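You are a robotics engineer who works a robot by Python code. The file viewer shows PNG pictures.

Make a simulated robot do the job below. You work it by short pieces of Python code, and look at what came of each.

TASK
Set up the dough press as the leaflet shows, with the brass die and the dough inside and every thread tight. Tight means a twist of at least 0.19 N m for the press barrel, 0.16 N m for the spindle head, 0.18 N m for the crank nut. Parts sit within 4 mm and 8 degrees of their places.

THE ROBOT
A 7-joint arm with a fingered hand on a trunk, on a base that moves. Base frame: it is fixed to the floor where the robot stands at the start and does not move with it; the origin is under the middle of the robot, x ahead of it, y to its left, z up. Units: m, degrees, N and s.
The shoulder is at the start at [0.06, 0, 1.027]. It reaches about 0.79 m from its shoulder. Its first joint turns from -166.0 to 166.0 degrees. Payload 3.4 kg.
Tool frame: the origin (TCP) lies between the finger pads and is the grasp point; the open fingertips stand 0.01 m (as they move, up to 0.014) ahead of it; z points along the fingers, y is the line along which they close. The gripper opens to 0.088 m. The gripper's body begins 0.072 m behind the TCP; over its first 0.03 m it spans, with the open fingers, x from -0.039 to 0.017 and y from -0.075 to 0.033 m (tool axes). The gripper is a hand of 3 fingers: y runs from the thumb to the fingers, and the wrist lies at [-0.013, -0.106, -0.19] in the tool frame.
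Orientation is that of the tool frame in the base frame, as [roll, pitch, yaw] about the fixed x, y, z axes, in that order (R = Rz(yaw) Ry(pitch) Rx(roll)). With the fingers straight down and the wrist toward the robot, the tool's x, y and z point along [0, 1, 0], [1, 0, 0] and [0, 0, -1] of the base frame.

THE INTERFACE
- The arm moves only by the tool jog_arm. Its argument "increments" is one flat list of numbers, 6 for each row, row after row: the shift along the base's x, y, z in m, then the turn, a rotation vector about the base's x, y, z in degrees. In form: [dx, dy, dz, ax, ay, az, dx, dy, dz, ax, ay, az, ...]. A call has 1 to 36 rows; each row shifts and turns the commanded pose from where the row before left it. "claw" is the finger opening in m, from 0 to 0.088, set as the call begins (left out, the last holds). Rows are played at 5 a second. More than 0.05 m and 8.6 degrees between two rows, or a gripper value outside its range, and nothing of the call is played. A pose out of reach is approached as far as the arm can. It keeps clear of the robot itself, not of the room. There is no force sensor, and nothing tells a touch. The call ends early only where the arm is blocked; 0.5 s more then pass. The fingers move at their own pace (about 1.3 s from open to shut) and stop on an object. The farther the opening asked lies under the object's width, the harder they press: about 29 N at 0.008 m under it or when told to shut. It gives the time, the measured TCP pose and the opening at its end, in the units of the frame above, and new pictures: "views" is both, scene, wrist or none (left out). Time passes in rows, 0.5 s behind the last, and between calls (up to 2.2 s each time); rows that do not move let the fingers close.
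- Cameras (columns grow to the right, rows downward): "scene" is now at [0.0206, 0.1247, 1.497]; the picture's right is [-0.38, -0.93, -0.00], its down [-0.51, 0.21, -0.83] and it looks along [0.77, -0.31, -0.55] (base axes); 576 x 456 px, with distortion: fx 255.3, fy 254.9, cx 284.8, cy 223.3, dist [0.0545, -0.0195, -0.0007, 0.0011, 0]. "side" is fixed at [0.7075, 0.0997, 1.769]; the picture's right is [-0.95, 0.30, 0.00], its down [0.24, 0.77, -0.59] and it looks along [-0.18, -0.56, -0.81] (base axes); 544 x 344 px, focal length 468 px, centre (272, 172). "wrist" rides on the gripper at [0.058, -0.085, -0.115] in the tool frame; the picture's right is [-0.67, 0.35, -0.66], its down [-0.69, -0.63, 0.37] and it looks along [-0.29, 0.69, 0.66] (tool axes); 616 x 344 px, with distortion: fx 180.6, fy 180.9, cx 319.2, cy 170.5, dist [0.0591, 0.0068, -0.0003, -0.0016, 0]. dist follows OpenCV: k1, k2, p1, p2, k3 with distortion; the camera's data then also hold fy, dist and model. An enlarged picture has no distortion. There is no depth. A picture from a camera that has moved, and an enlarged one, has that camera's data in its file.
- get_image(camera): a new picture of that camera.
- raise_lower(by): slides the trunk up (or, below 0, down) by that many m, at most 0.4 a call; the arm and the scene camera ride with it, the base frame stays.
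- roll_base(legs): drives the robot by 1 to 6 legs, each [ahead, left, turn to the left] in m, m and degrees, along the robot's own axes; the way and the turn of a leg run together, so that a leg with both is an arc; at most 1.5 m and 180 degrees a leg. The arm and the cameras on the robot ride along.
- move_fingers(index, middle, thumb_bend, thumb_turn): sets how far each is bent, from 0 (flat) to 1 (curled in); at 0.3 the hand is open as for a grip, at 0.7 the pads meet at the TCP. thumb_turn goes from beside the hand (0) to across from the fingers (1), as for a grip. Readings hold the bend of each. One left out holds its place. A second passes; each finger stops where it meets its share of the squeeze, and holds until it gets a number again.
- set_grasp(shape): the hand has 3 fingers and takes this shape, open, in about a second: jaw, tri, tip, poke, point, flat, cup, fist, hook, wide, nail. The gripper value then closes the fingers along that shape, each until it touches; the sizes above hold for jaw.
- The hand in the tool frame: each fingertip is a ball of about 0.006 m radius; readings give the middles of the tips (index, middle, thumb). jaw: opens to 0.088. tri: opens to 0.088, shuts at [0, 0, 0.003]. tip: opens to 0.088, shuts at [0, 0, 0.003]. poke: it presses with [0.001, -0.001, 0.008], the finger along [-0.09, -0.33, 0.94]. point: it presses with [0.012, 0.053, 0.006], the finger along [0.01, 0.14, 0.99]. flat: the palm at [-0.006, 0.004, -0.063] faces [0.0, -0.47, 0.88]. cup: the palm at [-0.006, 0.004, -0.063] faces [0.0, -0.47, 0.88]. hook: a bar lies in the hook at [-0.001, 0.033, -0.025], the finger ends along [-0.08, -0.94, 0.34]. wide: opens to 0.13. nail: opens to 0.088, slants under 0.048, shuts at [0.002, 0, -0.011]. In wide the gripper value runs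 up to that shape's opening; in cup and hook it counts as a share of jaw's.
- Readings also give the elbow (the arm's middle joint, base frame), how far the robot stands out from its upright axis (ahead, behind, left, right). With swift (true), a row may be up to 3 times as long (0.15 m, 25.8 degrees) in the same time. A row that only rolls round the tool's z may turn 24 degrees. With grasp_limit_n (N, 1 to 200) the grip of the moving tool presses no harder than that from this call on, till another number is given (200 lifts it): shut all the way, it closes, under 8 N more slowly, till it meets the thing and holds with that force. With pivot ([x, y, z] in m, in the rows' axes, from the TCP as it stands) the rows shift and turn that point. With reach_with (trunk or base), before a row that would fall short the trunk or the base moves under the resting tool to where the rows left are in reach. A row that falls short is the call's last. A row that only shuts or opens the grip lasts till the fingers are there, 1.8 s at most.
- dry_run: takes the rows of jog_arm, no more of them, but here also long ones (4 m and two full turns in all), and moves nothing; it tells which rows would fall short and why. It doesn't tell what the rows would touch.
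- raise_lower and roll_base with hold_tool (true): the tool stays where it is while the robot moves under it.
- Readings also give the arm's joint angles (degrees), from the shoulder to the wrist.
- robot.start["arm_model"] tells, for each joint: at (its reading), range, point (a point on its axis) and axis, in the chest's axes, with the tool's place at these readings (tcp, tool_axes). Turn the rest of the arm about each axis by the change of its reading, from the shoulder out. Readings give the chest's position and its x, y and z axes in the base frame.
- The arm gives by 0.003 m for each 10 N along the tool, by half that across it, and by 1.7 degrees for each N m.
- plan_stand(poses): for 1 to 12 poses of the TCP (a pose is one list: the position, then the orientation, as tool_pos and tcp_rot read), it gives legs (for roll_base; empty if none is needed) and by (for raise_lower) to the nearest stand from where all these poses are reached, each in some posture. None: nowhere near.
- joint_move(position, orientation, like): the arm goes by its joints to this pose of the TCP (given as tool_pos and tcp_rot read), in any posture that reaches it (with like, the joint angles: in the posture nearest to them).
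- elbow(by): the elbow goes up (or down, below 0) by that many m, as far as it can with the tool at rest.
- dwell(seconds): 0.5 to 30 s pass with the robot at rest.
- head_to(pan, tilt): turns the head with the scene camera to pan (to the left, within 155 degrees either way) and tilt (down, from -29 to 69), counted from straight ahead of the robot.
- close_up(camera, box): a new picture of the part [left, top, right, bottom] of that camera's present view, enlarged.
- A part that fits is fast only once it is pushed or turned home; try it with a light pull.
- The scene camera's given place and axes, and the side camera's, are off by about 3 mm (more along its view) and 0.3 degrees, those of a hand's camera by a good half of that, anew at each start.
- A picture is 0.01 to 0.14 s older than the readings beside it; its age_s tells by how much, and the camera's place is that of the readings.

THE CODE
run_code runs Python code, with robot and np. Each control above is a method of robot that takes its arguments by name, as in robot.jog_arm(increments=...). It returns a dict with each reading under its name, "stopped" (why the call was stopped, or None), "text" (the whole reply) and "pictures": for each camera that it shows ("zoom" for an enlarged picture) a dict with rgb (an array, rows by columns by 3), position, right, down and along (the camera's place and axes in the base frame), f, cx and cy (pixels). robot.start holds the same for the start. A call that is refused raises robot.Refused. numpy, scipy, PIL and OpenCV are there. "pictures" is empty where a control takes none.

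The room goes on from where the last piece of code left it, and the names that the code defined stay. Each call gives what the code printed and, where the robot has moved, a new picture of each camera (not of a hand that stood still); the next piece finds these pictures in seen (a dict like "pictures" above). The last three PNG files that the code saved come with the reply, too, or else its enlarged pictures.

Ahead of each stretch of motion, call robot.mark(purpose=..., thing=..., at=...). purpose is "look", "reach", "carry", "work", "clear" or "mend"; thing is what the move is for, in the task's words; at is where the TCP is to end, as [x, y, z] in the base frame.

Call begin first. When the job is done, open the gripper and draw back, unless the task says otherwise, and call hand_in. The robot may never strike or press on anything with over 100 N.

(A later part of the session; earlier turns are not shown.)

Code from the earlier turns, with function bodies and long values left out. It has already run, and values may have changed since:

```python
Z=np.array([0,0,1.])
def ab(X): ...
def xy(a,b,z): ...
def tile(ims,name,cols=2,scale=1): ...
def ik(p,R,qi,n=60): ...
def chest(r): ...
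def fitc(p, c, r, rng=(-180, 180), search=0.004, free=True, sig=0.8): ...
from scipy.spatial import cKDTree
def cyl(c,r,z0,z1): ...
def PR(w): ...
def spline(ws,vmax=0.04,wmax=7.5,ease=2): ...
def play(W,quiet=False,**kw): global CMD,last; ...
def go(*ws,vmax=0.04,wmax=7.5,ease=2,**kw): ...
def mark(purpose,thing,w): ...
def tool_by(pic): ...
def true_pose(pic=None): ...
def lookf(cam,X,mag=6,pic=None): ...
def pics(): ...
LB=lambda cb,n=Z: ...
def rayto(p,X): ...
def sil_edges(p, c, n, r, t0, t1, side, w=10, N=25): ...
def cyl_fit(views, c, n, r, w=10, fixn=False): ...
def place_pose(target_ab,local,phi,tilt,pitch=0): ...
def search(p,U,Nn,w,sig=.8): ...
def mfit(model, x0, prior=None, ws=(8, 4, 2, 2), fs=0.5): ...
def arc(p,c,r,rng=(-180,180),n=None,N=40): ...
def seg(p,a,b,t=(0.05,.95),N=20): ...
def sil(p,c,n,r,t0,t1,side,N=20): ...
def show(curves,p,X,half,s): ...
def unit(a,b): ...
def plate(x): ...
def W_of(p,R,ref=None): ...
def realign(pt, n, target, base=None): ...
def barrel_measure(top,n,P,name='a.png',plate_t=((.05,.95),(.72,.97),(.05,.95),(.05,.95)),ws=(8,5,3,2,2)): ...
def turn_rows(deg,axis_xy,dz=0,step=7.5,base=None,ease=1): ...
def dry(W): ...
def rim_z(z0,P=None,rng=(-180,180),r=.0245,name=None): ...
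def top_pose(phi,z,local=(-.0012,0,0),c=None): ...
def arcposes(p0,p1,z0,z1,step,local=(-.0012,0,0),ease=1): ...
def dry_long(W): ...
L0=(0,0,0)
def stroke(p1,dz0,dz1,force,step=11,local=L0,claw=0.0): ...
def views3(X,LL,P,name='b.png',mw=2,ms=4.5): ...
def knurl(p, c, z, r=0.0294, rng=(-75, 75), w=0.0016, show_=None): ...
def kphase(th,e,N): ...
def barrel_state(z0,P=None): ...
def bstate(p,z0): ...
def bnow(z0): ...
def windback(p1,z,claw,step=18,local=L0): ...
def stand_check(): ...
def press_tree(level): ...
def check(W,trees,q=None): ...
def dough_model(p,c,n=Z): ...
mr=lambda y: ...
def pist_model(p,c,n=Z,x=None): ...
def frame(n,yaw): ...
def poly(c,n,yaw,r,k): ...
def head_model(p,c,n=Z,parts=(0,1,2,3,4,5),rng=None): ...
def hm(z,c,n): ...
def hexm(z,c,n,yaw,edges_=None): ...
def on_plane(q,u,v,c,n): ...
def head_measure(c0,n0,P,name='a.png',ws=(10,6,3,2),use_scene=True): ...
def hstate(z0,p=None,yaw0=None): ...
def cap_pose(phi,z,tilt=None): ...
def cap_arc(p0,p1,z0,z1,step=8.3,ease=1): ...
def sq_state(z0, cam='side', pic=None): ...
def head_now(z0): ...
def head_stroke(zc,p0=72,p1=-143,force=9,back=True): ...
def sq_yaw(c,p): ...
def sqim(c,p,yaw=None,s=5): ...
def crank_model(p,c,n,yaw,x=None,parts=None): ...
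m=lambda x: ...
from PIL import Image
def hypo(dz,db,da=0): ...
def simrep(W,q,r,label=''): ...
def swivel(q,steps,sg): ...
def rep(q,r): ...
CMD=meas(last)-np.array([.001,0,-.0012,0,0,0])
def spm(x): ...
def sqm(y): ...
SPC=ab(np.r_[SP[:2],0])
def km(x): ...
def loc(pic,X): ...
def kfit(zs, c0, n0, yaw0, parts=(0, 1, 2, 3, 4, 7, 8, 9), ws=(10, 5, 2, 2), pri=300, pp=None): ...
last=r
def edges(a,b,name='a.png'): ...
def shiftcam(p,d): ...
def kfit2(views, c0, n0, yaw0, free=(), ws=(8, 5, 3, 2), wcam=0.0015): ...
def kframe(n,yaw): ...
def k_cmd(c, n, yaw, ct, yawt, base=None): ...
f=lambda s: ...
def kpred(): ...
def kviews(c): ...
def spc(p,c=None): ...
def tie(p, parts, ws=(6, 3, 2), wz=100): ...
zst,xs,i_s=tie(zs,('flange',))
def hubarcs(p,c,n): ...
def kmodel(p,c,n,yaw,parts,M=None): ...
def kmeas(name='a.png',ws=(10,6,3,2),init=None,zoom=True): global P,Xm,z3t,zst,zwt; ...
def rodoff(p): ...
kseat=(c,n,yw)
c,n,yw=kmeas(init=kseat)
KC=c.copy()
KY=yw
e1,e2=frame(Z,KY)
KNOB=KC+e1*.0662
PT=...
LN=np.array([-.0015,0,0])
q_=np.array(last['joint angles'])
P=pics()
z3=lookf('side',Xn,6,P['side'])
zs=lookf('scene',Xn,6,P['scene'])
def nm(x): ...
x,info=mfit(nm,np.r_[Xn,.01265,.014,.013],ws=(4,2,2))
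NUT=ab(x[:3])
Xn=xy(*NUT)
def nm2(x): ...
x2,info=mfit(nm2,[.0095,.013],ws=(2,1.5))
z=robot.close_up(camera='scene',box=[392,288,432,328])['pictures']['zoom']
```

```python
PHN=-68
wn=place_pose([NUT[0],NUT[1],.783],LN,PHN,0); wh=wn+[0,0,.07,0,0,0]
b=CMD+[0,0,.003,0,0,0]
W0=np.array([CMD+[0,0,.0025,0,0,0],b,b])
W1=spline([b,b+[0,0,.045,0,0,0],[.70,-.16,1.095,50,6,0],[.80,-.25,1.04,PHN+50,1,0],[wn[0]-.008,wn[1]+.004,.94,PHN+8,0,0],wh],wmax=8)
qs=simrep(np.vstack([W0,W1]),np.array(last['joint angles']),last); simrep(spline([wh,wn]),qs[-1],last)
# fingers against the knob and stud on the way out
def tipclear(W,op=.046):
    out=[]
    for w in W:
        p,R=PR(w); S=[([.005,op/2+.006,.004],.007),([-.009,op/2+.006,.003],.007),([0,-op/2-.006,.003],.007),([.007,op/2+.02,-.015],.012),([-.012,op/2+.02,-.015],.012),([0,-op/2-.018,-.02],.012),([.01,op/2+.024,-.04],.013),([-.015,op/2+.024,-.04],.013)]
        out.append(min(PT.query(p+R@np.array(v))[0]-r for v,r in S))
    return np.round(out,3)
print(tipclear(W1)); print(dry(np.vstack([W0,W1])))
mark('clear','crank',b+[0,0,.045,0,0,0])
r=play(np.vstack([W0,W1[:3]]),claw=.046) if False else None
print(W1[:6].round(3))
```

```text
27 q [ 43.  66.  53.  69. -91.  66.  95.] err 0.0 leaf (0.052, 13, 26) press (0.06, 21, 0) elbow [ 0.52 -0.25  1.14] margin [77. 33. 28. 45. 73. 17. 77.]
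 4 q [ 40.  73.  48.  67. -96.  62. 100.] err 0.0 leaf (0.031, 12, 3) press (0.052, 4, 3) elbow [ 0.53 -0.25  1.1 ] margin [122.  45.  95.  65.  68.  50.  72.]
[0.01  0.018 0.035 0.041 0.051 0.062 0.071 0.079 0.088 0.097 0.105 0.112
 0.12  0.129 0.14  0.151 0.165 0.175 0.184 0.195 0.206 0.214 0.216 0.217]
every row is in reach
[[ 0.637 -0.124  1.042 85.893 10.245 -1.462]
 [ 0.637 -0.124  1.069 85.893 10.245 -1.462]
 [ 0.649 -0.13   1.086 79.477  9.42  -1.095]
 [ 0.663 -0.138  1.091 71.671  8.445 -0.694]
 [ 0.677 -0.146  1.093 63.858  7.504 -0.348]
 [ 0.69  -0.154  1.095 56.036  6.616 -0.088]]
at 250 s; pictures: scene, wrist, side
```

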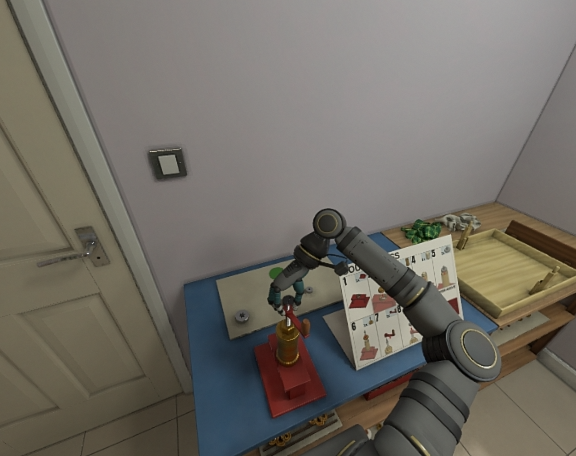

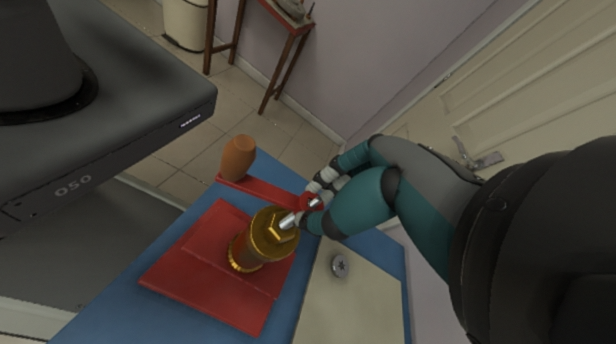

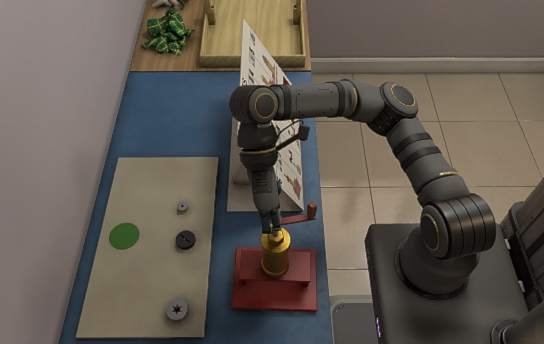

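```python
mark('clear','crank',b)
r=play(W0,claw=.046,quiet=True); print(r['width'])
mark('reach','crank nut',wn)
r=play(W1)
print(rep(np.array(last['joint angles']),last)); simrep(spline([wh,wn]),np.array(last['joint angles']),last)
P=pics(); zw=lookf('wrist',Xn,3,P['wrist'])
def nm3(x): return [arc(zw,np.array(x[:3]),.0127),arc(zw,np.array(x[:3])-Z*.0094,.0129,(-70,70))]
c_,_=fitc(zw,Xn,.0127,search=.006,free=False)[:2] if False else (Xn,None)
x,info=mfit(nm3,Xn,prior=lambda x:np.array([(x[2]-Xn[2])*5000]),ws=(14,8,4,2)); print(ab(x),info,'tool',true_pose(P['wrist']))
tile([show(nm3(x),zw,Xn,(120,100),3)],'a.png',1)
```

```text
0.0415
t 256.6 stopped None 
 meas [  0.8695  -0.3111   0.8519 -67.6434  -0.2      0.3   ] 
 err mm/deg [ 1.36 -0.24 -1.1   0.36 -0.2   0.3 ] 
 width 0.0455 bend [0.49, 0.5, 0.5, 1.0] tips [[0.005, 0.0294, 0.0026], [-0.0086, 0.0297, 0.0028], [-0.0003, -0.0298, 0.002]] 
 q [ 43.1  66.9  54.7  68.3 -92.8  67.2  93.7] elbow [ 0.52  -0.248  1.131] leaflet gap [ 0.05 13.  ] chest z 1.048
[ 43.  67.  55.  68. -93.  67.  94.] elbow [ 0.52 -0.25  1.13] leaf 0.050/13 press 0.068/4
 4 q [ 41.  74.  50.  67. -98.  62. 100.] err 0.0 leaf (0.03, 12, 3) press (0.053, 4, 3) elbow [ 0.53 -0.25  1.1 ] margin [121.  44.  93.  65.  66.  49.  72.]
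[ 0.8671 -0.3109  0.7848] [(40, 0.12), (37, 0.26)] tool [  0.8697  -0.3113   0.8536 -67.6655  -0.1254   0.2732]
at 257 s; pictures: scene, wrist, side, a.png
```

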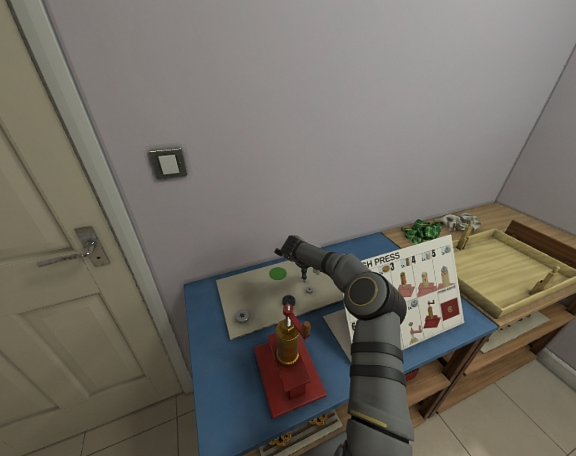

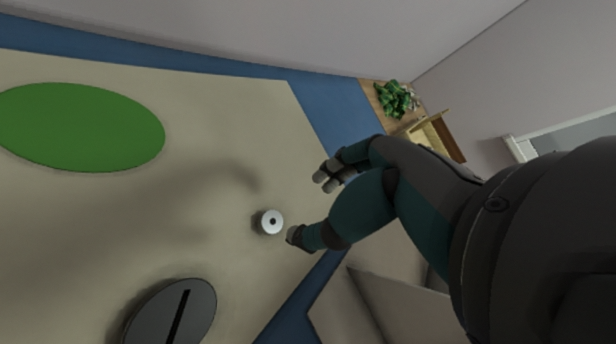

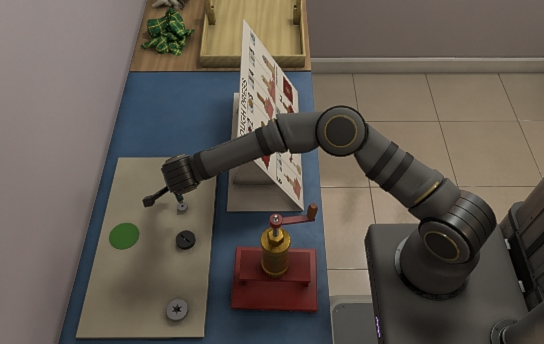

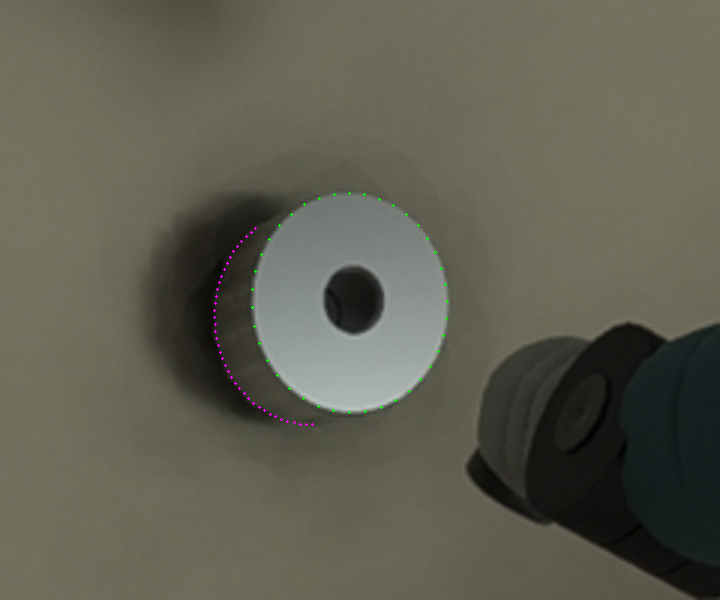

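```python
c,n,yw=kmeas(init=kseat,zoom=False); KFREE=(c,n,yw)
wn=wn+[-.0012,.001,-.0007,0,0,0]
r=go(wn,vmax=.025,quiet=True)
r=play([wn,wn,wn],claw=0.0,grasp_limit_n=10)
P=pics(); zw=lookf('wrist',Xn,4,P['wrist']); z3=lookf('side',Xn,6,P['side']); zs=lookf('scene',Xn,6,P['scene'])
def ncv(p,c,n=Z): return [arc(p,c,.0127,n=n),arc(p,c,.0036,n=n,N=16),arc(p,c-n*.0094,.0129,(-70,70),n=n,N=20)]
tile([np.clip(show(ncv(z,Xn),z,Xn,(h,h),s)*1.4,0,255).astype(np.uint8) for z,h,s in ((zw,140,2),(z3,70,4),(zs,70,4))],'b.png',3)
```

```text
hub top [ 0.6375 -0.1271  1.0315] off mm [-0.43 -0.12] lean [-4.8 -0.6] yaw 190.6 pred [ 0.6377 -0.1267  1.0308] [0.79, 0.22, 1.01, 0.5, 0.62, 1.16, None, 0.33, 0.31, 0.28, 0.32, 0.97, 0.27, 0.23, 0.2, 0.22, 0.62, 0.61]
t 260.4 stopped None 
 meas [  0.8685  -0.3107   0.783  -67.5434  -0.1      0.2   ] 
 err mm/deg [ 1.59 -0.82  0.7   0.46 -0.1   0.2 ] 
 width 0.0202 bend [0.63, 0.63, 0.59, 1.0] tips [[0.0053, 0.0138, 0.0026], [-0.0096, 0.0137, 0.0035], [0.0006, -0.0177, 0.0021]] 
 q [ 40.3  73.4  48.8  66.7 -96.5  61.6  99.2] elbow [ 0.534 -0.245  1.101] leaflet gap [ 0.031 12.   ] chest z 1.048
at 260 s; pictures: scene, wrist, side, a.png, b.png
```

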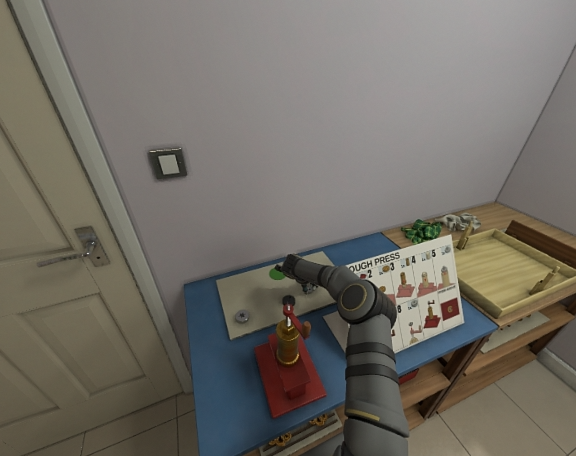

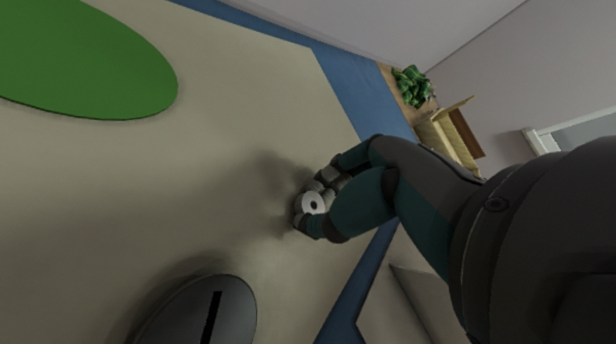

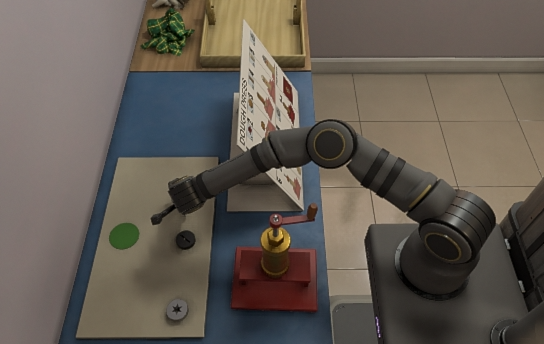

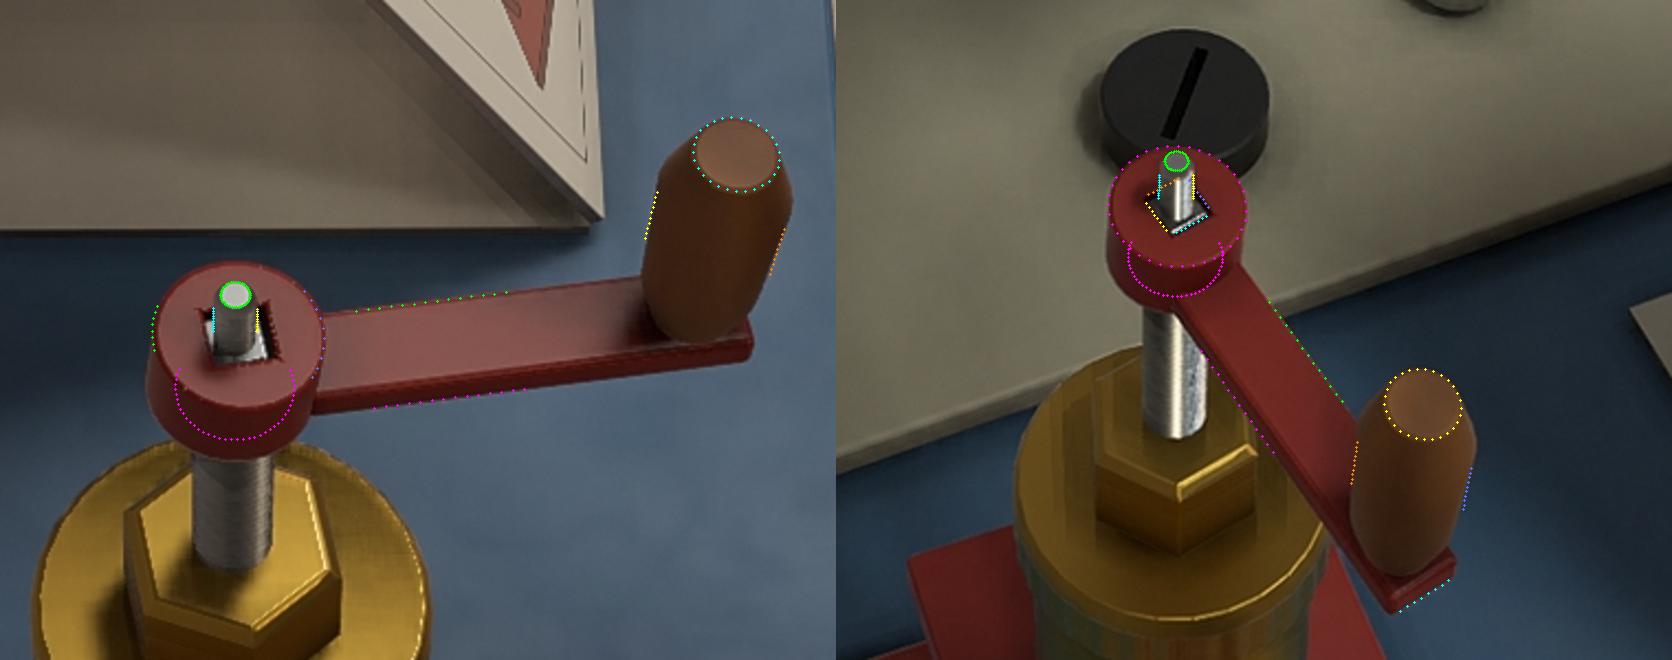

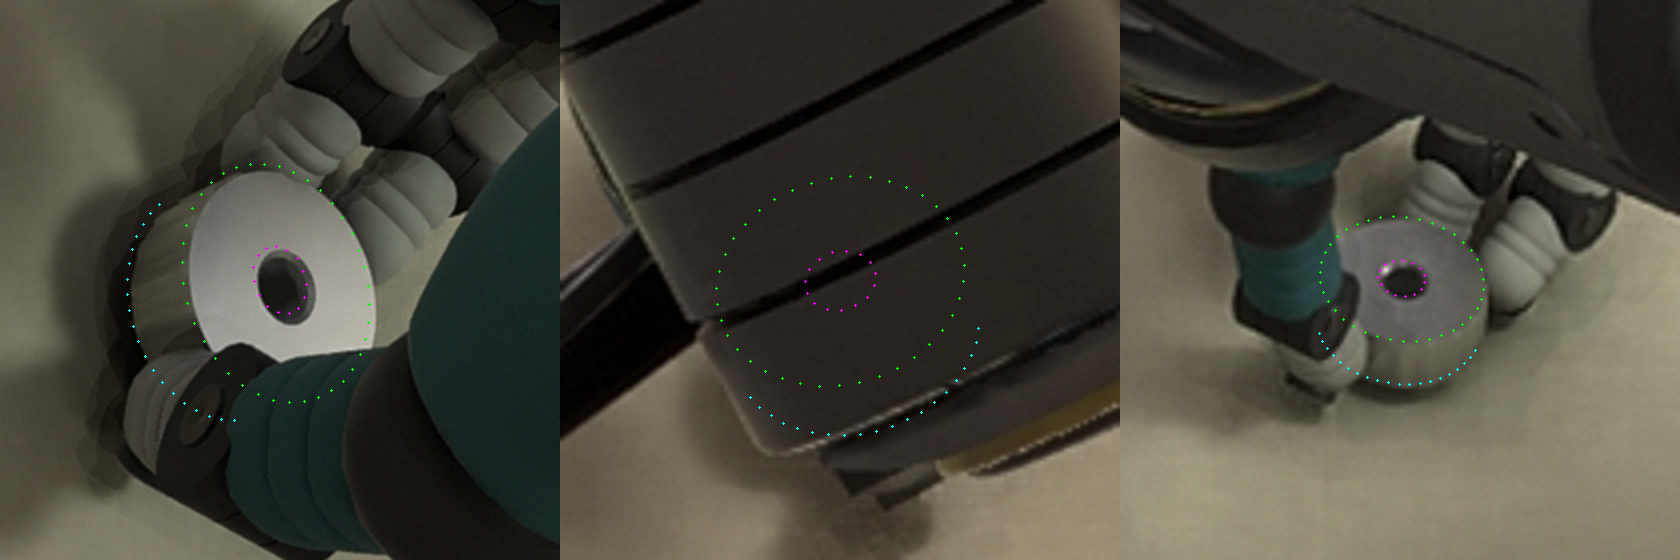

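```python
def nfit(views,c0,n0=Z,ws=(10,5,3,2),tw=100,parts=None):
    def un(x): n=np.r_[x[3]*10,x[4]*10,1.]; return np.array(x[:3]),n/np.linalg.norm(n)
    def m(x):
        c,n=un(x); return sum([ncv(p,c,n) for p in views],[])
    x0=np.r_[c0,n0[0]/n0[2]/10,n0[1]/n0[2]/10]
    x,info=mfit(m,x0,prior=lambda x:(x-x0)*np.r_[50,50,50,tw,tw],ws=ws); return un(x),info,m(x)
(c,n),info,cv=nfit([zw],Xn); print(ab(c),ab(n),info); p,R=tool_by(P['wrist']); NLOC=(R.T@(c-p),R.T@n); print('local',NLOC)
(c2,n2),info,cv=nfit([zs],Xn,tw=3000); print(ab(c2),ab(n2),info)
RA=SPC[:2].copy()
q_=np.array(last['joint angles'])
for p1 in (100,125,150,170):
    wt=top_pose(p1,1.068,(-.001,0,0))
    W=spline([CMD,CMD+[0,0,.05,0,0,0],[.855,-.295,.96,-55,0,0],[.78,-.23,1.08,-10,0,0],[.66,-.14,1.09,p1-30,0,0],wt],wmax=8)
    qs=simrep(W,q_,last,str(p1))
    W2=arcposes(p1,-200,1.05,1.045,10,(-.001,0,0)); cp,cR=chest(last); q=qs[-1]
    for w in W2:
        p,R=PR(w); q,e=ik(cR.T@(p-cp),cR.T@R,q)
        if p1==125 or e>1e-4: print('    ',round(w[3]),rep(q,last),round(e,4))
        if e>1e-4: break
```

```text
[ 0.866  -0.3092  0.7876] [ 0.0011 -0.0265  0.9996] [(31, 0.25), (15, 1.14), (17, 0.43)]
local (array([-0.0009, -0.002 , -0.0034]), array([-0.011 ,  0.0208, -0.9997]))
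[ 0.8227 -0.287   0.8383] [0.0001 0.     1.    ] [(26, 0.94), (16, 0.76), (17, 0.79)]
100 26 q [ 75.  80. 119.  99. -39. 100. -58.] err 0.0 leaf (0.033, 12, 0) press (0.056, 4, 0) elbow [ 0.42 -0.34  1.11] margin [72. 38. 26. 43. 68. 15. 72.]
     -200 [140. -32. 115.  87.  25. 115. 172.] elbow [ 0.46 -0.03  1.26] leaf 0.143/22 press 0.076/21 0.0074
125 30 q [ 65.  80. 118.  90. -38. 114. -76.] err 0.0 leaf (0.032, 12, 0) press (0.056, 4, 0) elbow [ 0.46 -0.32  1.11] margin [74. 38. 28. 47. 68.  1. 72.]
     120 [ 68.  82. 117.  94. -39. 110. -73.] elbow [ 0.45 -0.33  1.1 ] leaf 0.141/28 press 0.081/21 0.0
     110 [ 72.  82. 117.  98. -40. 104. -66.] elbow [ 0.43 -0.33  1.1 ] leaf 0.141/28 press 0.081/21 0.0
     100 [ 76.  82. 118. 101. -40.  99. -60.] elbow [ 0.41 -0.34  1.1 ] leaf 0.142/28 press 0.081/21 0.0
     91 [ 81.  81. 118. 105. -41.  93. -52.] elbow [ 0.39 -0.35  1.1 ] leaf 0.145/28 press 0.081/21 0.0
     81 [ 85.  80. 118. 109. -43.  87. -45.] elbow [ 0.37 -0.35  1.11] leaf 0.149/28 press 0.079/21 0.0
     71 [ 89.  79. 119. 113. -44.  82. -37.] elbow [ 0.35 -0.35  1.11] leaf 0.154/28 press 0.075/21 0.0
     61 [ 94.  77. 120. 118. -46.  76. -28.] elbow [ 0.34 -0.35  1.12] leaf 0.160/28 press 0.071/21 0.0
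     51 [ 98.  74. 121. 121. -48.  71. -19.] elbow [ 0.32 -0.35  1.13] leaf 0.167/28 press 0.067/21 0.0
     41 [102.  71. 122. 125. -50.  67.  -9.] elbow [ 0.3  -0.34  1.15] leaf 0.174/28 press 0.063/21 0.0
     31 [106.  67. 124. 128. -52.  62.   1.] elbow [ 0.28 -0.33  1.17] leaf 0.181/28 press 0.060/21 0.0
     22 [110.  63. 126. 131. -54.  59.  12.] elbow [ 0.27 -0.32  1.19] leaf 0.187/25 press 0.058/21 0.0
     12 [114.  58. 129. 133. -55.  57.  24.] elbow [ 0.26 -0.3   1.21] leaf 0.180/25 press 0.057/21 0.0
     2 [118.  53. 132. 135. -56.  56.  35.] elbow [ 0.25 -0.28  1.22] leaf 0.172/25 press 0.056/21 0.0
     -8 [121.  47. 136. 135. -57.  56.  47.] elbow [ 0.25 -0.26  1.24] leaf 0.165/25 press 0.056/21 0.0
     -18 [124.  42. 140. 135. -57.  57.  58.] elbow [ 0.25 -0.24  1.26] leaf 0.158/27 press 0.056/21 0.0
     -28 [126.  37. 143. 134. -57.  60.  69.] elbow [ 0.26 -0.22  1.27] leaf 0.152/27 press 0.057/21 0.0
     -38 [127.  32. 146. 133. -56.  63.  78.] elbow [ 0.27 -0.2   1.28] leaf 0.146/27 press 0.059/21 0.0
     -47 [128.  27. 147. 130. -54.  67.  87.] elbow [ 0.28 -0.19  1.29] leaf 0.142/27 press 0.062/21 0.0
     -57 [127.  23. 147. 127. -52.  72.  95.] elbow [ 0.29 -0.17  1.3 ] leaf 0.139/27 press 0.065/21 0.0
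     -67 [128.  18. 147. 124. -48.  76. 102.] elbow [ 0.31 -0.15  1.31] leaf 0.138/27 press 0.068/21 0.0
     -77 [128.  13. 147. 120. -45.  80. 109.] elbow [ 0.32 -0.14  1.31] leaf 0.138/27 press 0.072/21 0.0
     -87 [129.   8. 146. 116. -40.  83. 114.] elbow [ 0.33 -0.12  1.31] leaf 0.140/27 press 0.076/21 0.0
     -97 [130.   3. 145. 112. -36.  87. 119.] elbow [ 0.35 -0.1   1.31] leaf 0.144/27 press 0.079/21 0.0
     -106 [131.  -2. 143. 108. -31.  90. 124.] elbow [ 0.36 -0.09  1.31] leaf 0.148/27 press 0.078/21 0.0
     -116 [132.  -6. 142. 104. -26.  94. 129.] elbow [ 0.37 -0.08  1.3 ] leaf 0.154/27 press 0.078/21 0.0
     -126 [134. -10. 141. 100. -21.  97. 134.] elbow [ 0.39 -0.06  1.3 ] leaf 0.160/27 press 0.078/21 0.0
     -136 [136. -14. 139.  97. -15. 101. 139.] elbow [ 0.4  -0.06  1.3 ] leaf 0.167/27 press 0.078/21 0.0
     -146 [138. -17. 138.  94. -10. 104. 144.] elbow [ 0.41 -0.05  1.29] leaf 0.175/27 press 0.078/21 0.0
     -156 [140. -20. 136.  91.  -5. 107. 149.] elbow [ 0.42 -0.05  1.29] leaf 0.182/27 press 0.077/21 0.0
     -166 [142. -22. 135.  89.   1. 109. 155.] elbow [ 0.43 -0.05  1.28] leaf 0.180/22 press 0.077/21 0.0
     -175 [144. -24. 133.  88.   6. 112. 162.] elbow [ 0.44 -0.05  1.28] leaf 0.166/22 press 0.077/21 0.0
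     -185 [146. -25. 131.  87.  12. 113. 168.] elbow [ 0.44 -0.05  1.27] leaf 0.155/22 press 0.077/21 0.0
     -195 [143. -29. 122.  87.  20. 115. 172.] elbow [ 0.45 -0.04  1.27] leaf 0.146/22 press 0.077/21 0.0
     -200 [140. -32. 115.  87.  25. 115. 172.] elbow [ 0.46 -0.03  1.26] leaf 0.143/22 press 0.076/21 0.0074
150 33 q [  64.   52.   92.   85.  -20.  115. -118.] err 0.0014 leaf (0.032, 12, 0) press (0.056, 4, 0) elbow [ 0.44 -0.27  1.21] margin [75. 42. 30. 48. 68.  0. 54.]
     -200 [140. -32. 115.  87.  25. 115. 172.] elbow [ 0.46 -0.03  1.26] leaf 0.143/22 press 0.076/21 0.0074
170 35 q [  48.   28.   59.   83.  -10.  115. -156.] err 0.0119 leaf (0.033, 12, 0) press (0.056, 4, 0) elbow [ 0.44 -0.18  1.27] margin [75. 42. 31. 49. 68.  0. 16.]
     -155 [120. -65.  78.  91.  28. 115. 107.] elbow [0.47 0.08 1.17] leaf 0.181/27 press 0.077/21 0.0006
at 260 s; pictures: none, as the robot has not moved
```

```python
LNUT=np.array([-.001,-.0015,0])
wt=top_pose(115,1.064,LNUT)
W=spline([CMD,CMD+[0,0,.05,0,0,0],[.855,-.295,.96,-55,0,0],[.78,-.23,1.08,-8,0,0],[.665,-.142,1.085,85,0,0],wt],wmax=8)
qs=simrep(W,np.array(last['joint angles']),last); print(tipclear(W,.022)); print(dry(W))
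mark('carry','crank nut',wt-[0,0,.012,0,0,0])
r=play(W)
def nviews(c):
    P=pics(); return P,lookf('wrist',c,4,P['wrist']),lookf('side',c,6,P['side']),lookf('scene',c,6,P['scene'])
p,R=PR(CMD); c0=p+R@np.array([-.001,-.0015,-.002])
P,zw,z3,zs=nviews(c0-Z*.01)
tile([np.clip(show(ncv(z,c0)+spc(z),z,c0-Z*.012,(h,h),s)*1.3,0,255).astype(np.uint8) for z,h,s in ((zw,140,2),(z3,100,2.8),(zs,100,2.8))],'b.png',3)
```

```text
28 q [ 69.  80. 118.  94. -38. 108. -69.] err 0.0 leaf (0.033, 12, 0) press (0.056, 4, 0) elbow [ 0.44 -0.33  1.11] margin [74. 38. 28. 47. 68.  7. 72.]
[0.226 0.225 0.224 0.218 0.209 0.201 0.193 0.183 0.169 0.156 0.144 0.133
 0.123 0.114 0.105 0.096 0.086 0.077 0.067 0.056 0.045 0.037 0.031 0.027
 0.021 0.014 0.011 0.008]
every row is in reach
t 266.5 stopped None 
 meas [  0.6376  -0.1261   1.064  115.1566  -0.4      0.    ] 
 err mm/deg [ 1.18 -0.12  0.    0.16 -0.4   0.  ] 
 width 0.0183 bend [0.63, 0.63, 0.6, 1.0] tips [[0.0053, 0.0138, 0.0026], [-0.009, 0.0138, 0.0028], [0.0, -0.0179, 0.0033]] 
 q [ 72.7  73.1 112.2  93.8 -32.2 103.8 -75.6] elbow [ 0.422 -0.327  1.134] leaflet gap [ 0.143 28.   ] chest z 1.0483
at 266 s; pictures: scene, wrist, side, b.png
```

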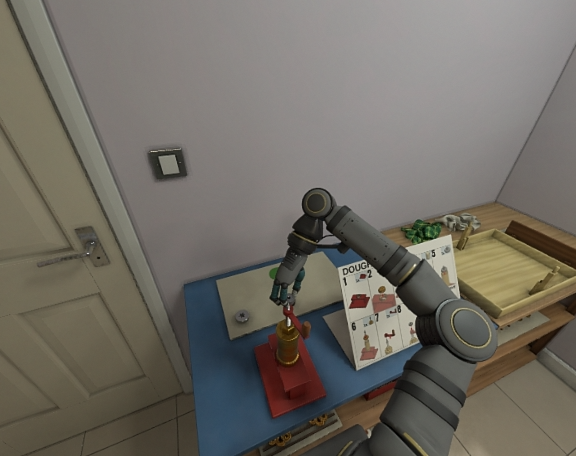

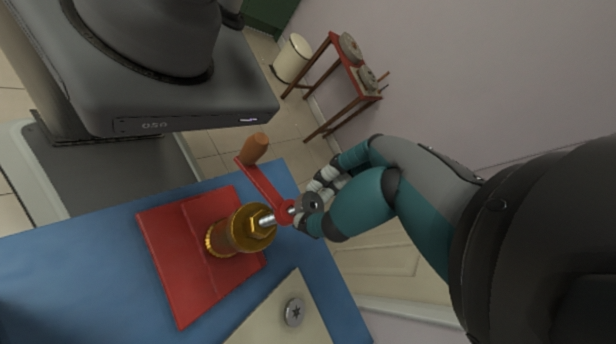

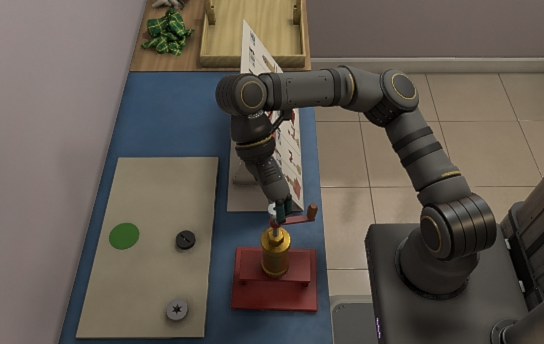

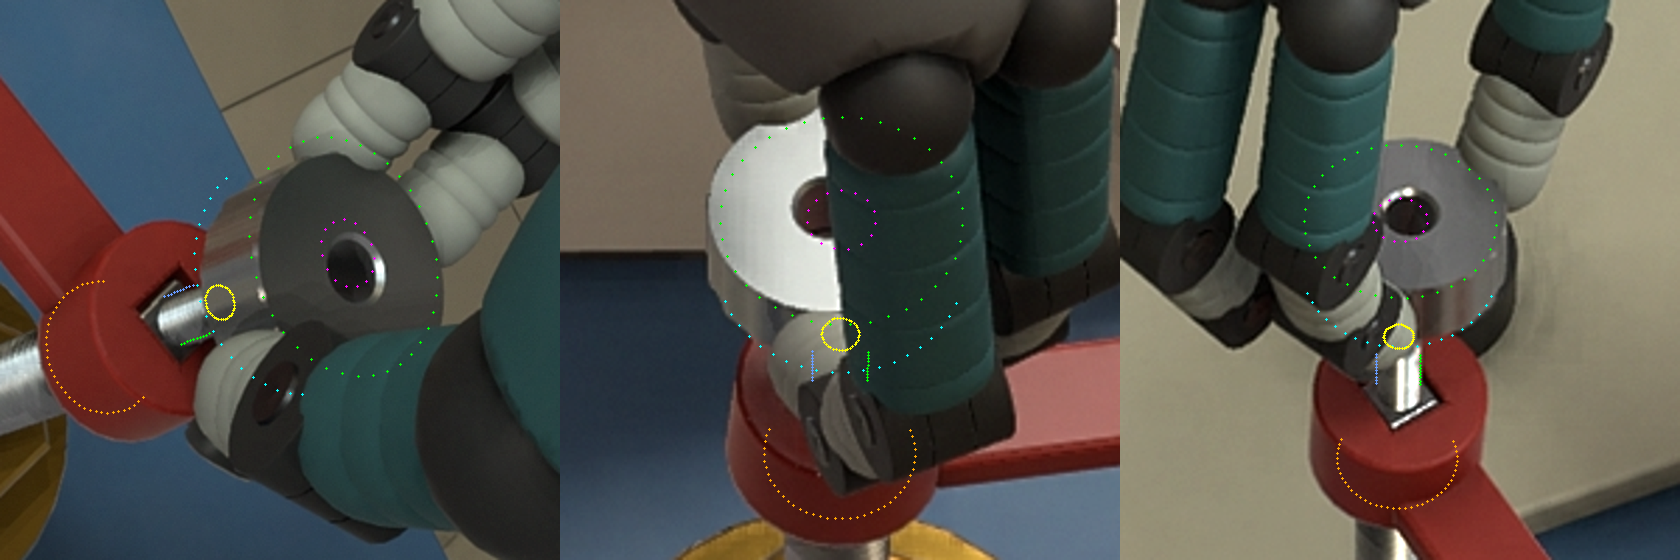

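```python
NR,NH,NB,NHOLE=.0127,.0094,.0129,.0037
def nfit2(views,c0,n0=Z,ws=(8,5,3,2),tw=100,d0=(0,0,0),wcam=.002):
    # views: (pic, top ranges, hole ranges, band ranges, is_wrist)
    def un(x): n=np.r_[x[3]*10,x[4]*10,1.]; return np.array(x[:3]),n/np.linalg.norm(n),np.array(x[5:8])
    def m(x):
        c,n,d=un(x); L=[]
        for p,T,Hh,Bb,iw in views:
            cc=c+(d if iw else 0)
            L+=[arc(p,cc,NR,t,n=n,N=max(6,int((t[1]-t[0])/7))) for t in T]+[arc(p,cc,NHOLE,t,n=n,N=max(5,int((t[1]-t[0])/20))) for t in Hh]+[arc(p,cc-n*NH,NB,t,n=n,N=max(5,int((t[1]-t[0])/7))) for t in Bb]
        return L
    x0=np.r_[c0,n0[0]/n0[2]/10,n0[1]/n0[2]/10,d0]
    x,info=mfit(m,x0,prior=lambda x:(x-x0)*np.r_[30,30,30,tw,tw,[.5/wcam]*3],ws=ws); return un(x),info,m(x)
zst=shiftcam(zs,-(zs['right']*xs[0]+zs['down']*xs[1]))
(cw,nw,_),info,cvw=nfit2([(zw,[(-150,40),(150,205)],[(-180,180)],[(-60,20)],False)],c0+xy(0,-.001,-.001),ws=(16,10,5,3,2)); print('wrist',ab(cw),np.degrees(ab(nw)[:2]),info)
(c,n,d),info,cv=nfit2([(z3,[(-135,-10)],[(-170,-10)],[(-85,-50)],False),(zst,[(15,125),(150,185)],[(-180,180)],[(20,75)],False)],c0+xy(.0012,-.001,0),ws=(8,5,3,2)); print('fixed',ab(c),np.degrees(ab(n)[:2]),info)
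tile([np.clip(show(cv+cvw+spc(z),z,c0-Z*.012,(h,h),s)*1.3,0,255).astype(np.uint8) for z,h,s in ((zw,140,2),(z3,100,2.8),(zst,100,2.8))],'b.png',3)
print([rodoff(p) for p in (z3,zst)])
```

```text
wrist [ 0.6398 -0.1281  1.0672] [0.2618 1.121 ] [(22, 0.26), (7, 0.05), (10, 0.82), (9, 0.43)]
fixed [ 0.6392 -0.1292  1.0647] [-0.178  -1.0359] [(17, 0.04), (8, 0.78), (5, 0.17), (11, 0.75), (6, 0.05), (18, 0.45), (7, 0.13)]
[(array([-0.0002,  0.0059]), [(10, 0.18), (8, 0.04)]), (array([0.    , 0.0057]), [(10, 0.0), (6, 0.38)])]
at 266 s; pictures: b.png
```

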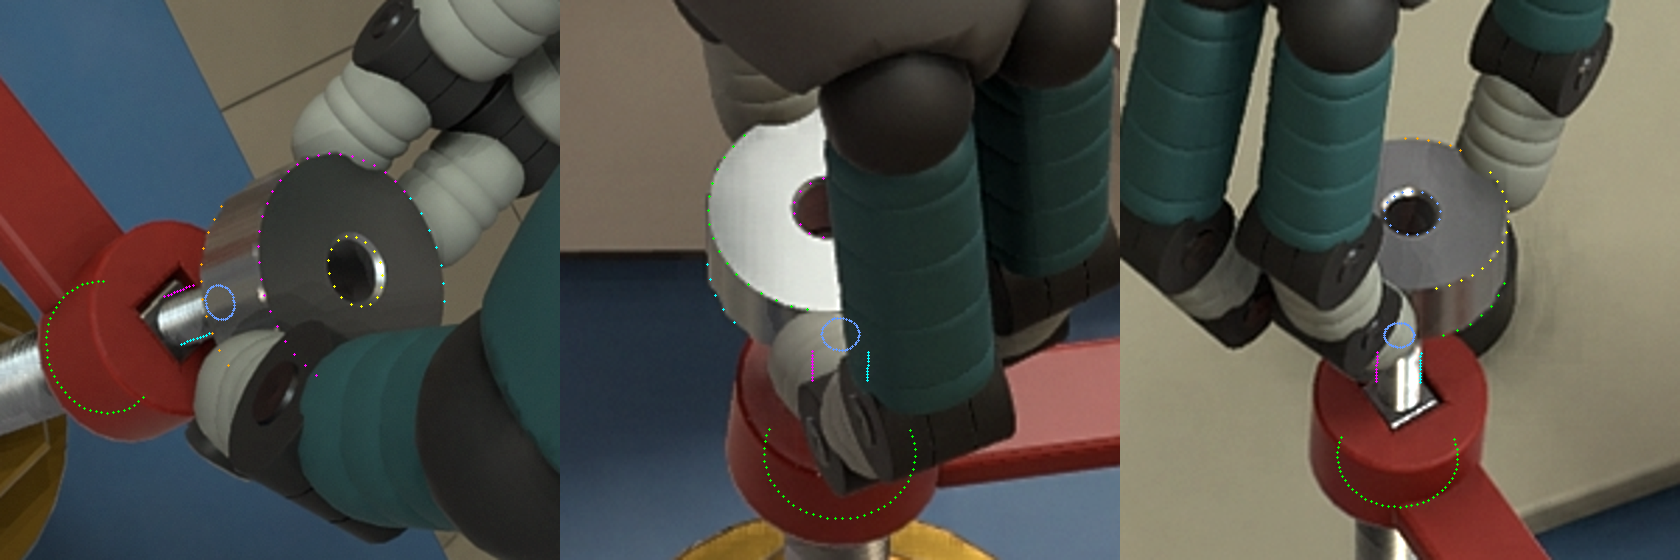

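```python
print('L0',L0)
w1=CMD+np.r_[(SPC-ab(c))[:2]*.85,-.0067,0,0,0]
r=play([CMD+(w1-CMD)*[.7,.7,.35,0,0,0],CMD+(w1-CMD)*[1,1,.7,0,0,0],w1])
def nmeas(c0,side=([(-135,-10)],[(-170,-10)],[(-85,-50)]),scene=([(15,125),(150,185)],[(-180,180)],[(20,75)]),ws=(8,5,3,2),tw=300,name='b.png'):
    global P,zw,z3,zs,zst
    P,zw,z3,zs=nviews(c0-Z*.008); zst=shiftcam(zs,-(zs['right']*xs[0]+zs['down']*xs[1]))
    (c,n,d),info,cv=nfit2([(z3,*side,False),(zst,*scene,False)],c0,ws=ws,tw=tw); print('nut top',ab(c),'off mm',((ab(c)-SPC)[:2]*1000).round(2),'lean',np.degrees(ab(n)[:2]).round(1),info)
    tile([np.clip(show(cv+spc(z)[:1],z,c0-Z*.008,(h,h),s)*1.3,0,255).astype(np.uint8) for z,h,s in ((zw,140,2),(z3,100,2.8),(zst,100,2.8))],name,3)
    return c,n
c,n=nmeas(xy(SPC[0],SPC[1],1.058))
```

```text
L0 (0, 0, 0)
t 267.5 stopped None 
 meas [  0.6368  -0.1246   1.0573 115.0566  -0.4      0.    ] 
 err mm/deg [ 1.46 -0.49 -0.    0.06 -0.4   0.  ] 
 width 0.0183 bend [0.63, 0.63, 0.6, 1.0] tips [[0.0053, 0.0138, 0.0026], [-0.009, 0.0138, 0.0028], [0.0, -0.0179, 0.0033]] 
 q [ 73.2  73.5 111.8  95.2 -32.6 102.8 -75.5] elbow [ 0.427 -0.326  1.135] leaflet gap [ 0.144 28.   ] chest z 1.0483
nut top [ 0.6382 -0.1266  1.0586] off mm [0.23 0.4 ] lean [ 0.1 -0.7] [(17, 0.23), (8, 0.73), (5, 0.31), (13, 0.45), (6, 0.12), (18, 0.52), (7, 0.32)]
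at 268 s; pictures: scene, wrist, side, b.png
```

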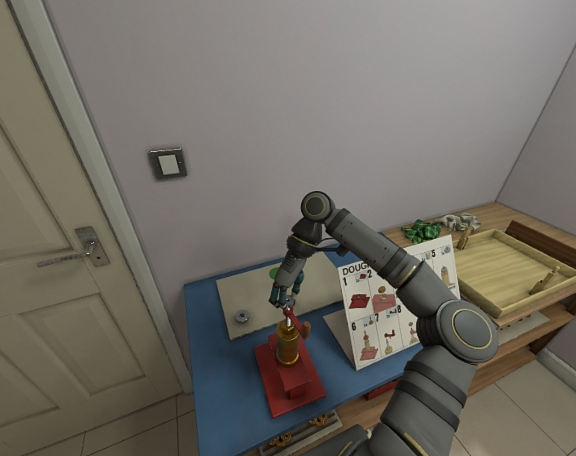

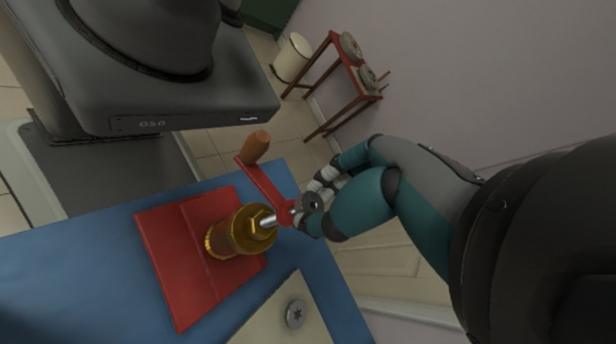

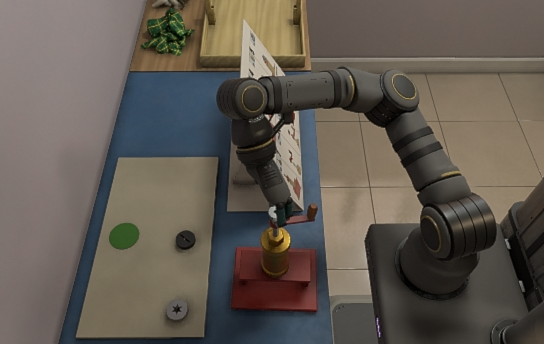

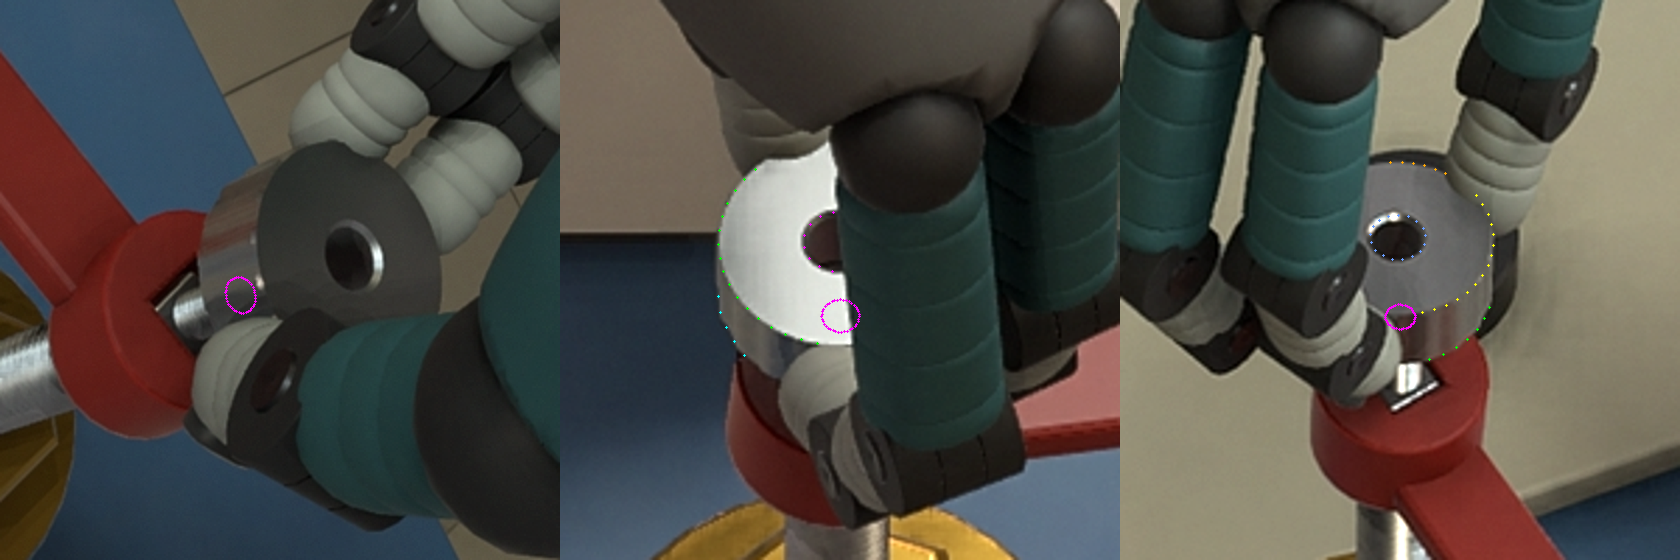

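```python
N_OFF=ab(c)[2]-CMD[2]; print(N_OFF)
w1=CMD+[-.0001,-.0003,-.006,0,0,0]
r=play(np.linspace(CMD,w1,4)[1:])
c,n=nmeas(xy(SPC[0],SPC[1],1.0535)); print('lag mm',(ab(c)[2]-CMD[2]-N_OFF)*1000)
```

```text
0.0013412666795664663
t 268.5 stopped None 
 meas [  0.638   -0.1248   1.0512 115.0566  -0.4      0.    ] 
 err mm/deg [ 2.76 -0.34 -0.1   0.06 -0.4   0.  ] 
 width 0.0183 bend [0.63, 0.63, 0.6, 1.0] tips [[0.0053, 0.0138, 0.0026], [-0.009, 0.0138, 0.0028], [0.0, -0.0179, 0.0033]] 
 q [ 73.5  74.  111.3  96.  -33.  102.2 -75.9] elbow [ 0.424 -0.327  1.134] leaflet gap [ 0.143 28.   ] chest z 1.0483
nut top [ 0.638  -0.1272  1.053 ] off mm [ 0.04 -0.27] lean [-0.2 -2.1] [(17, 0.22), (8, 0.72), (5, 0.41), (12, 0.44), (6, 0.04), (17, 0.82), (7, 0.26)]
lag mm 0.34328662960447787
at 268 s; pictures: scene, wrist, side, b.png
```

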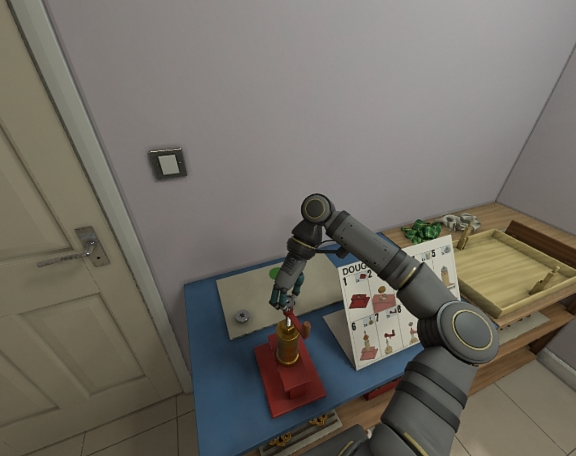

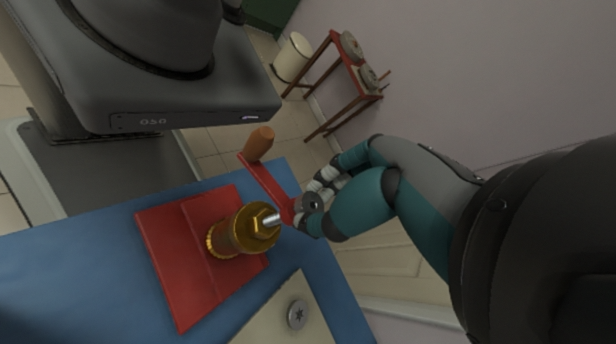

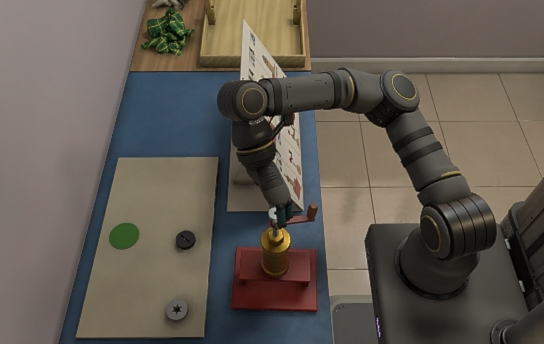

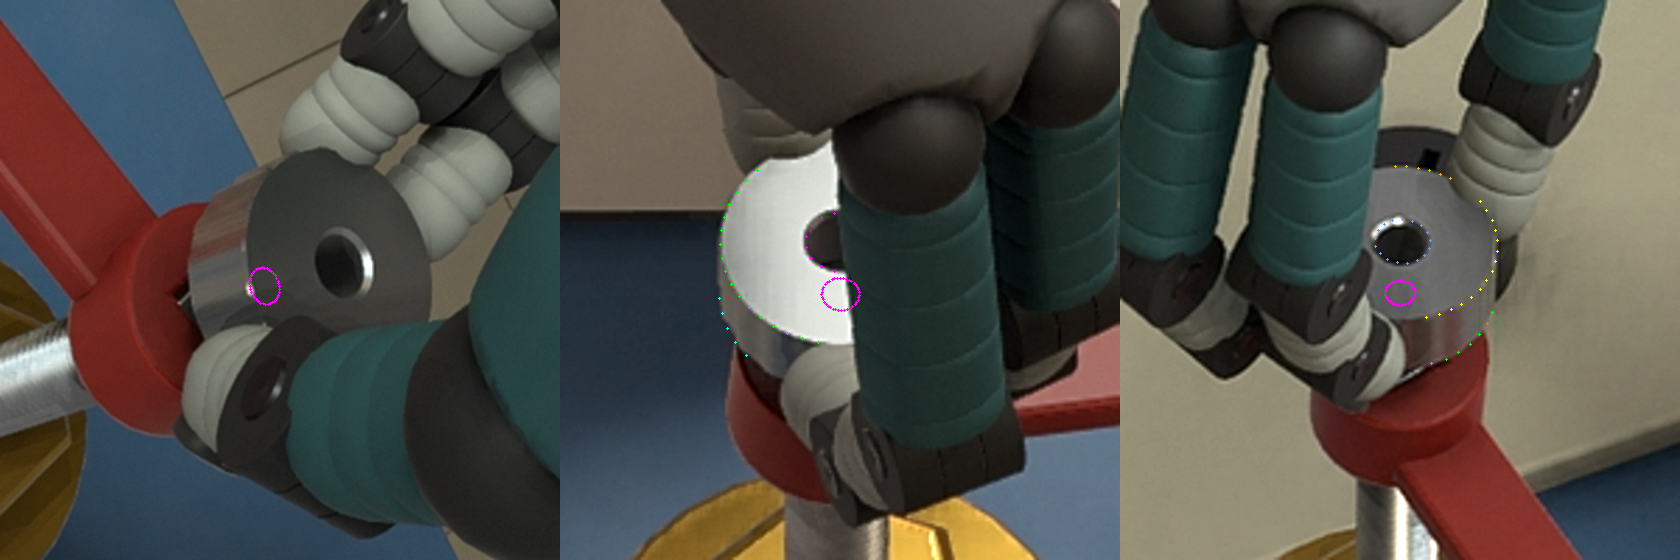

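```python
w1=CMD+[0,0,-.003,0,0,0]
r=play(np.linspace(CMD,w1,3)[1:])
c,n=nmeas(xy(SPC[0],SPC[1],1.0515)); print('lag mm',(ab(c)[2]-CMD[2]-N_OFF)*1000)
```

```text
t 269.1 stopped None 
 meas [  0.6358  -0.124    1.048  115.0566  -0.4      0.    ] 
 err mm/deg [ 0.52  0.43 -0.3   0.06 -0.4   0.  ] 
 width 0.0183 bend [0.63, 0.63, 0.6, 1.0] tips [[0.0053, 0.0138, 0.0026], [-0.009, 0.0138, 0.0028], [0.0, -0.0179, 0.0033]] 
 q [ 73.7  74.3 111.1  96.5 -33.2 101.9 -76. ] elbow [ 0.421 -0.328  1.128] leaflet gap [ 0.143 28.   ] chest z 1.0483
nut top [ 0.6378 -0.1271  1.05  ] off mm [-0.15 -0.13] lean [ 0.3 -0.6] [(17, 0.27), (8, 0.47), (5, 0.37), (14, 0.56), (6, 0.13), (18, 0.87), (7, 0.28)]
lag mm 0.3530102590010298
at 269 s; pictures: scene, wrist, side, b.png
```

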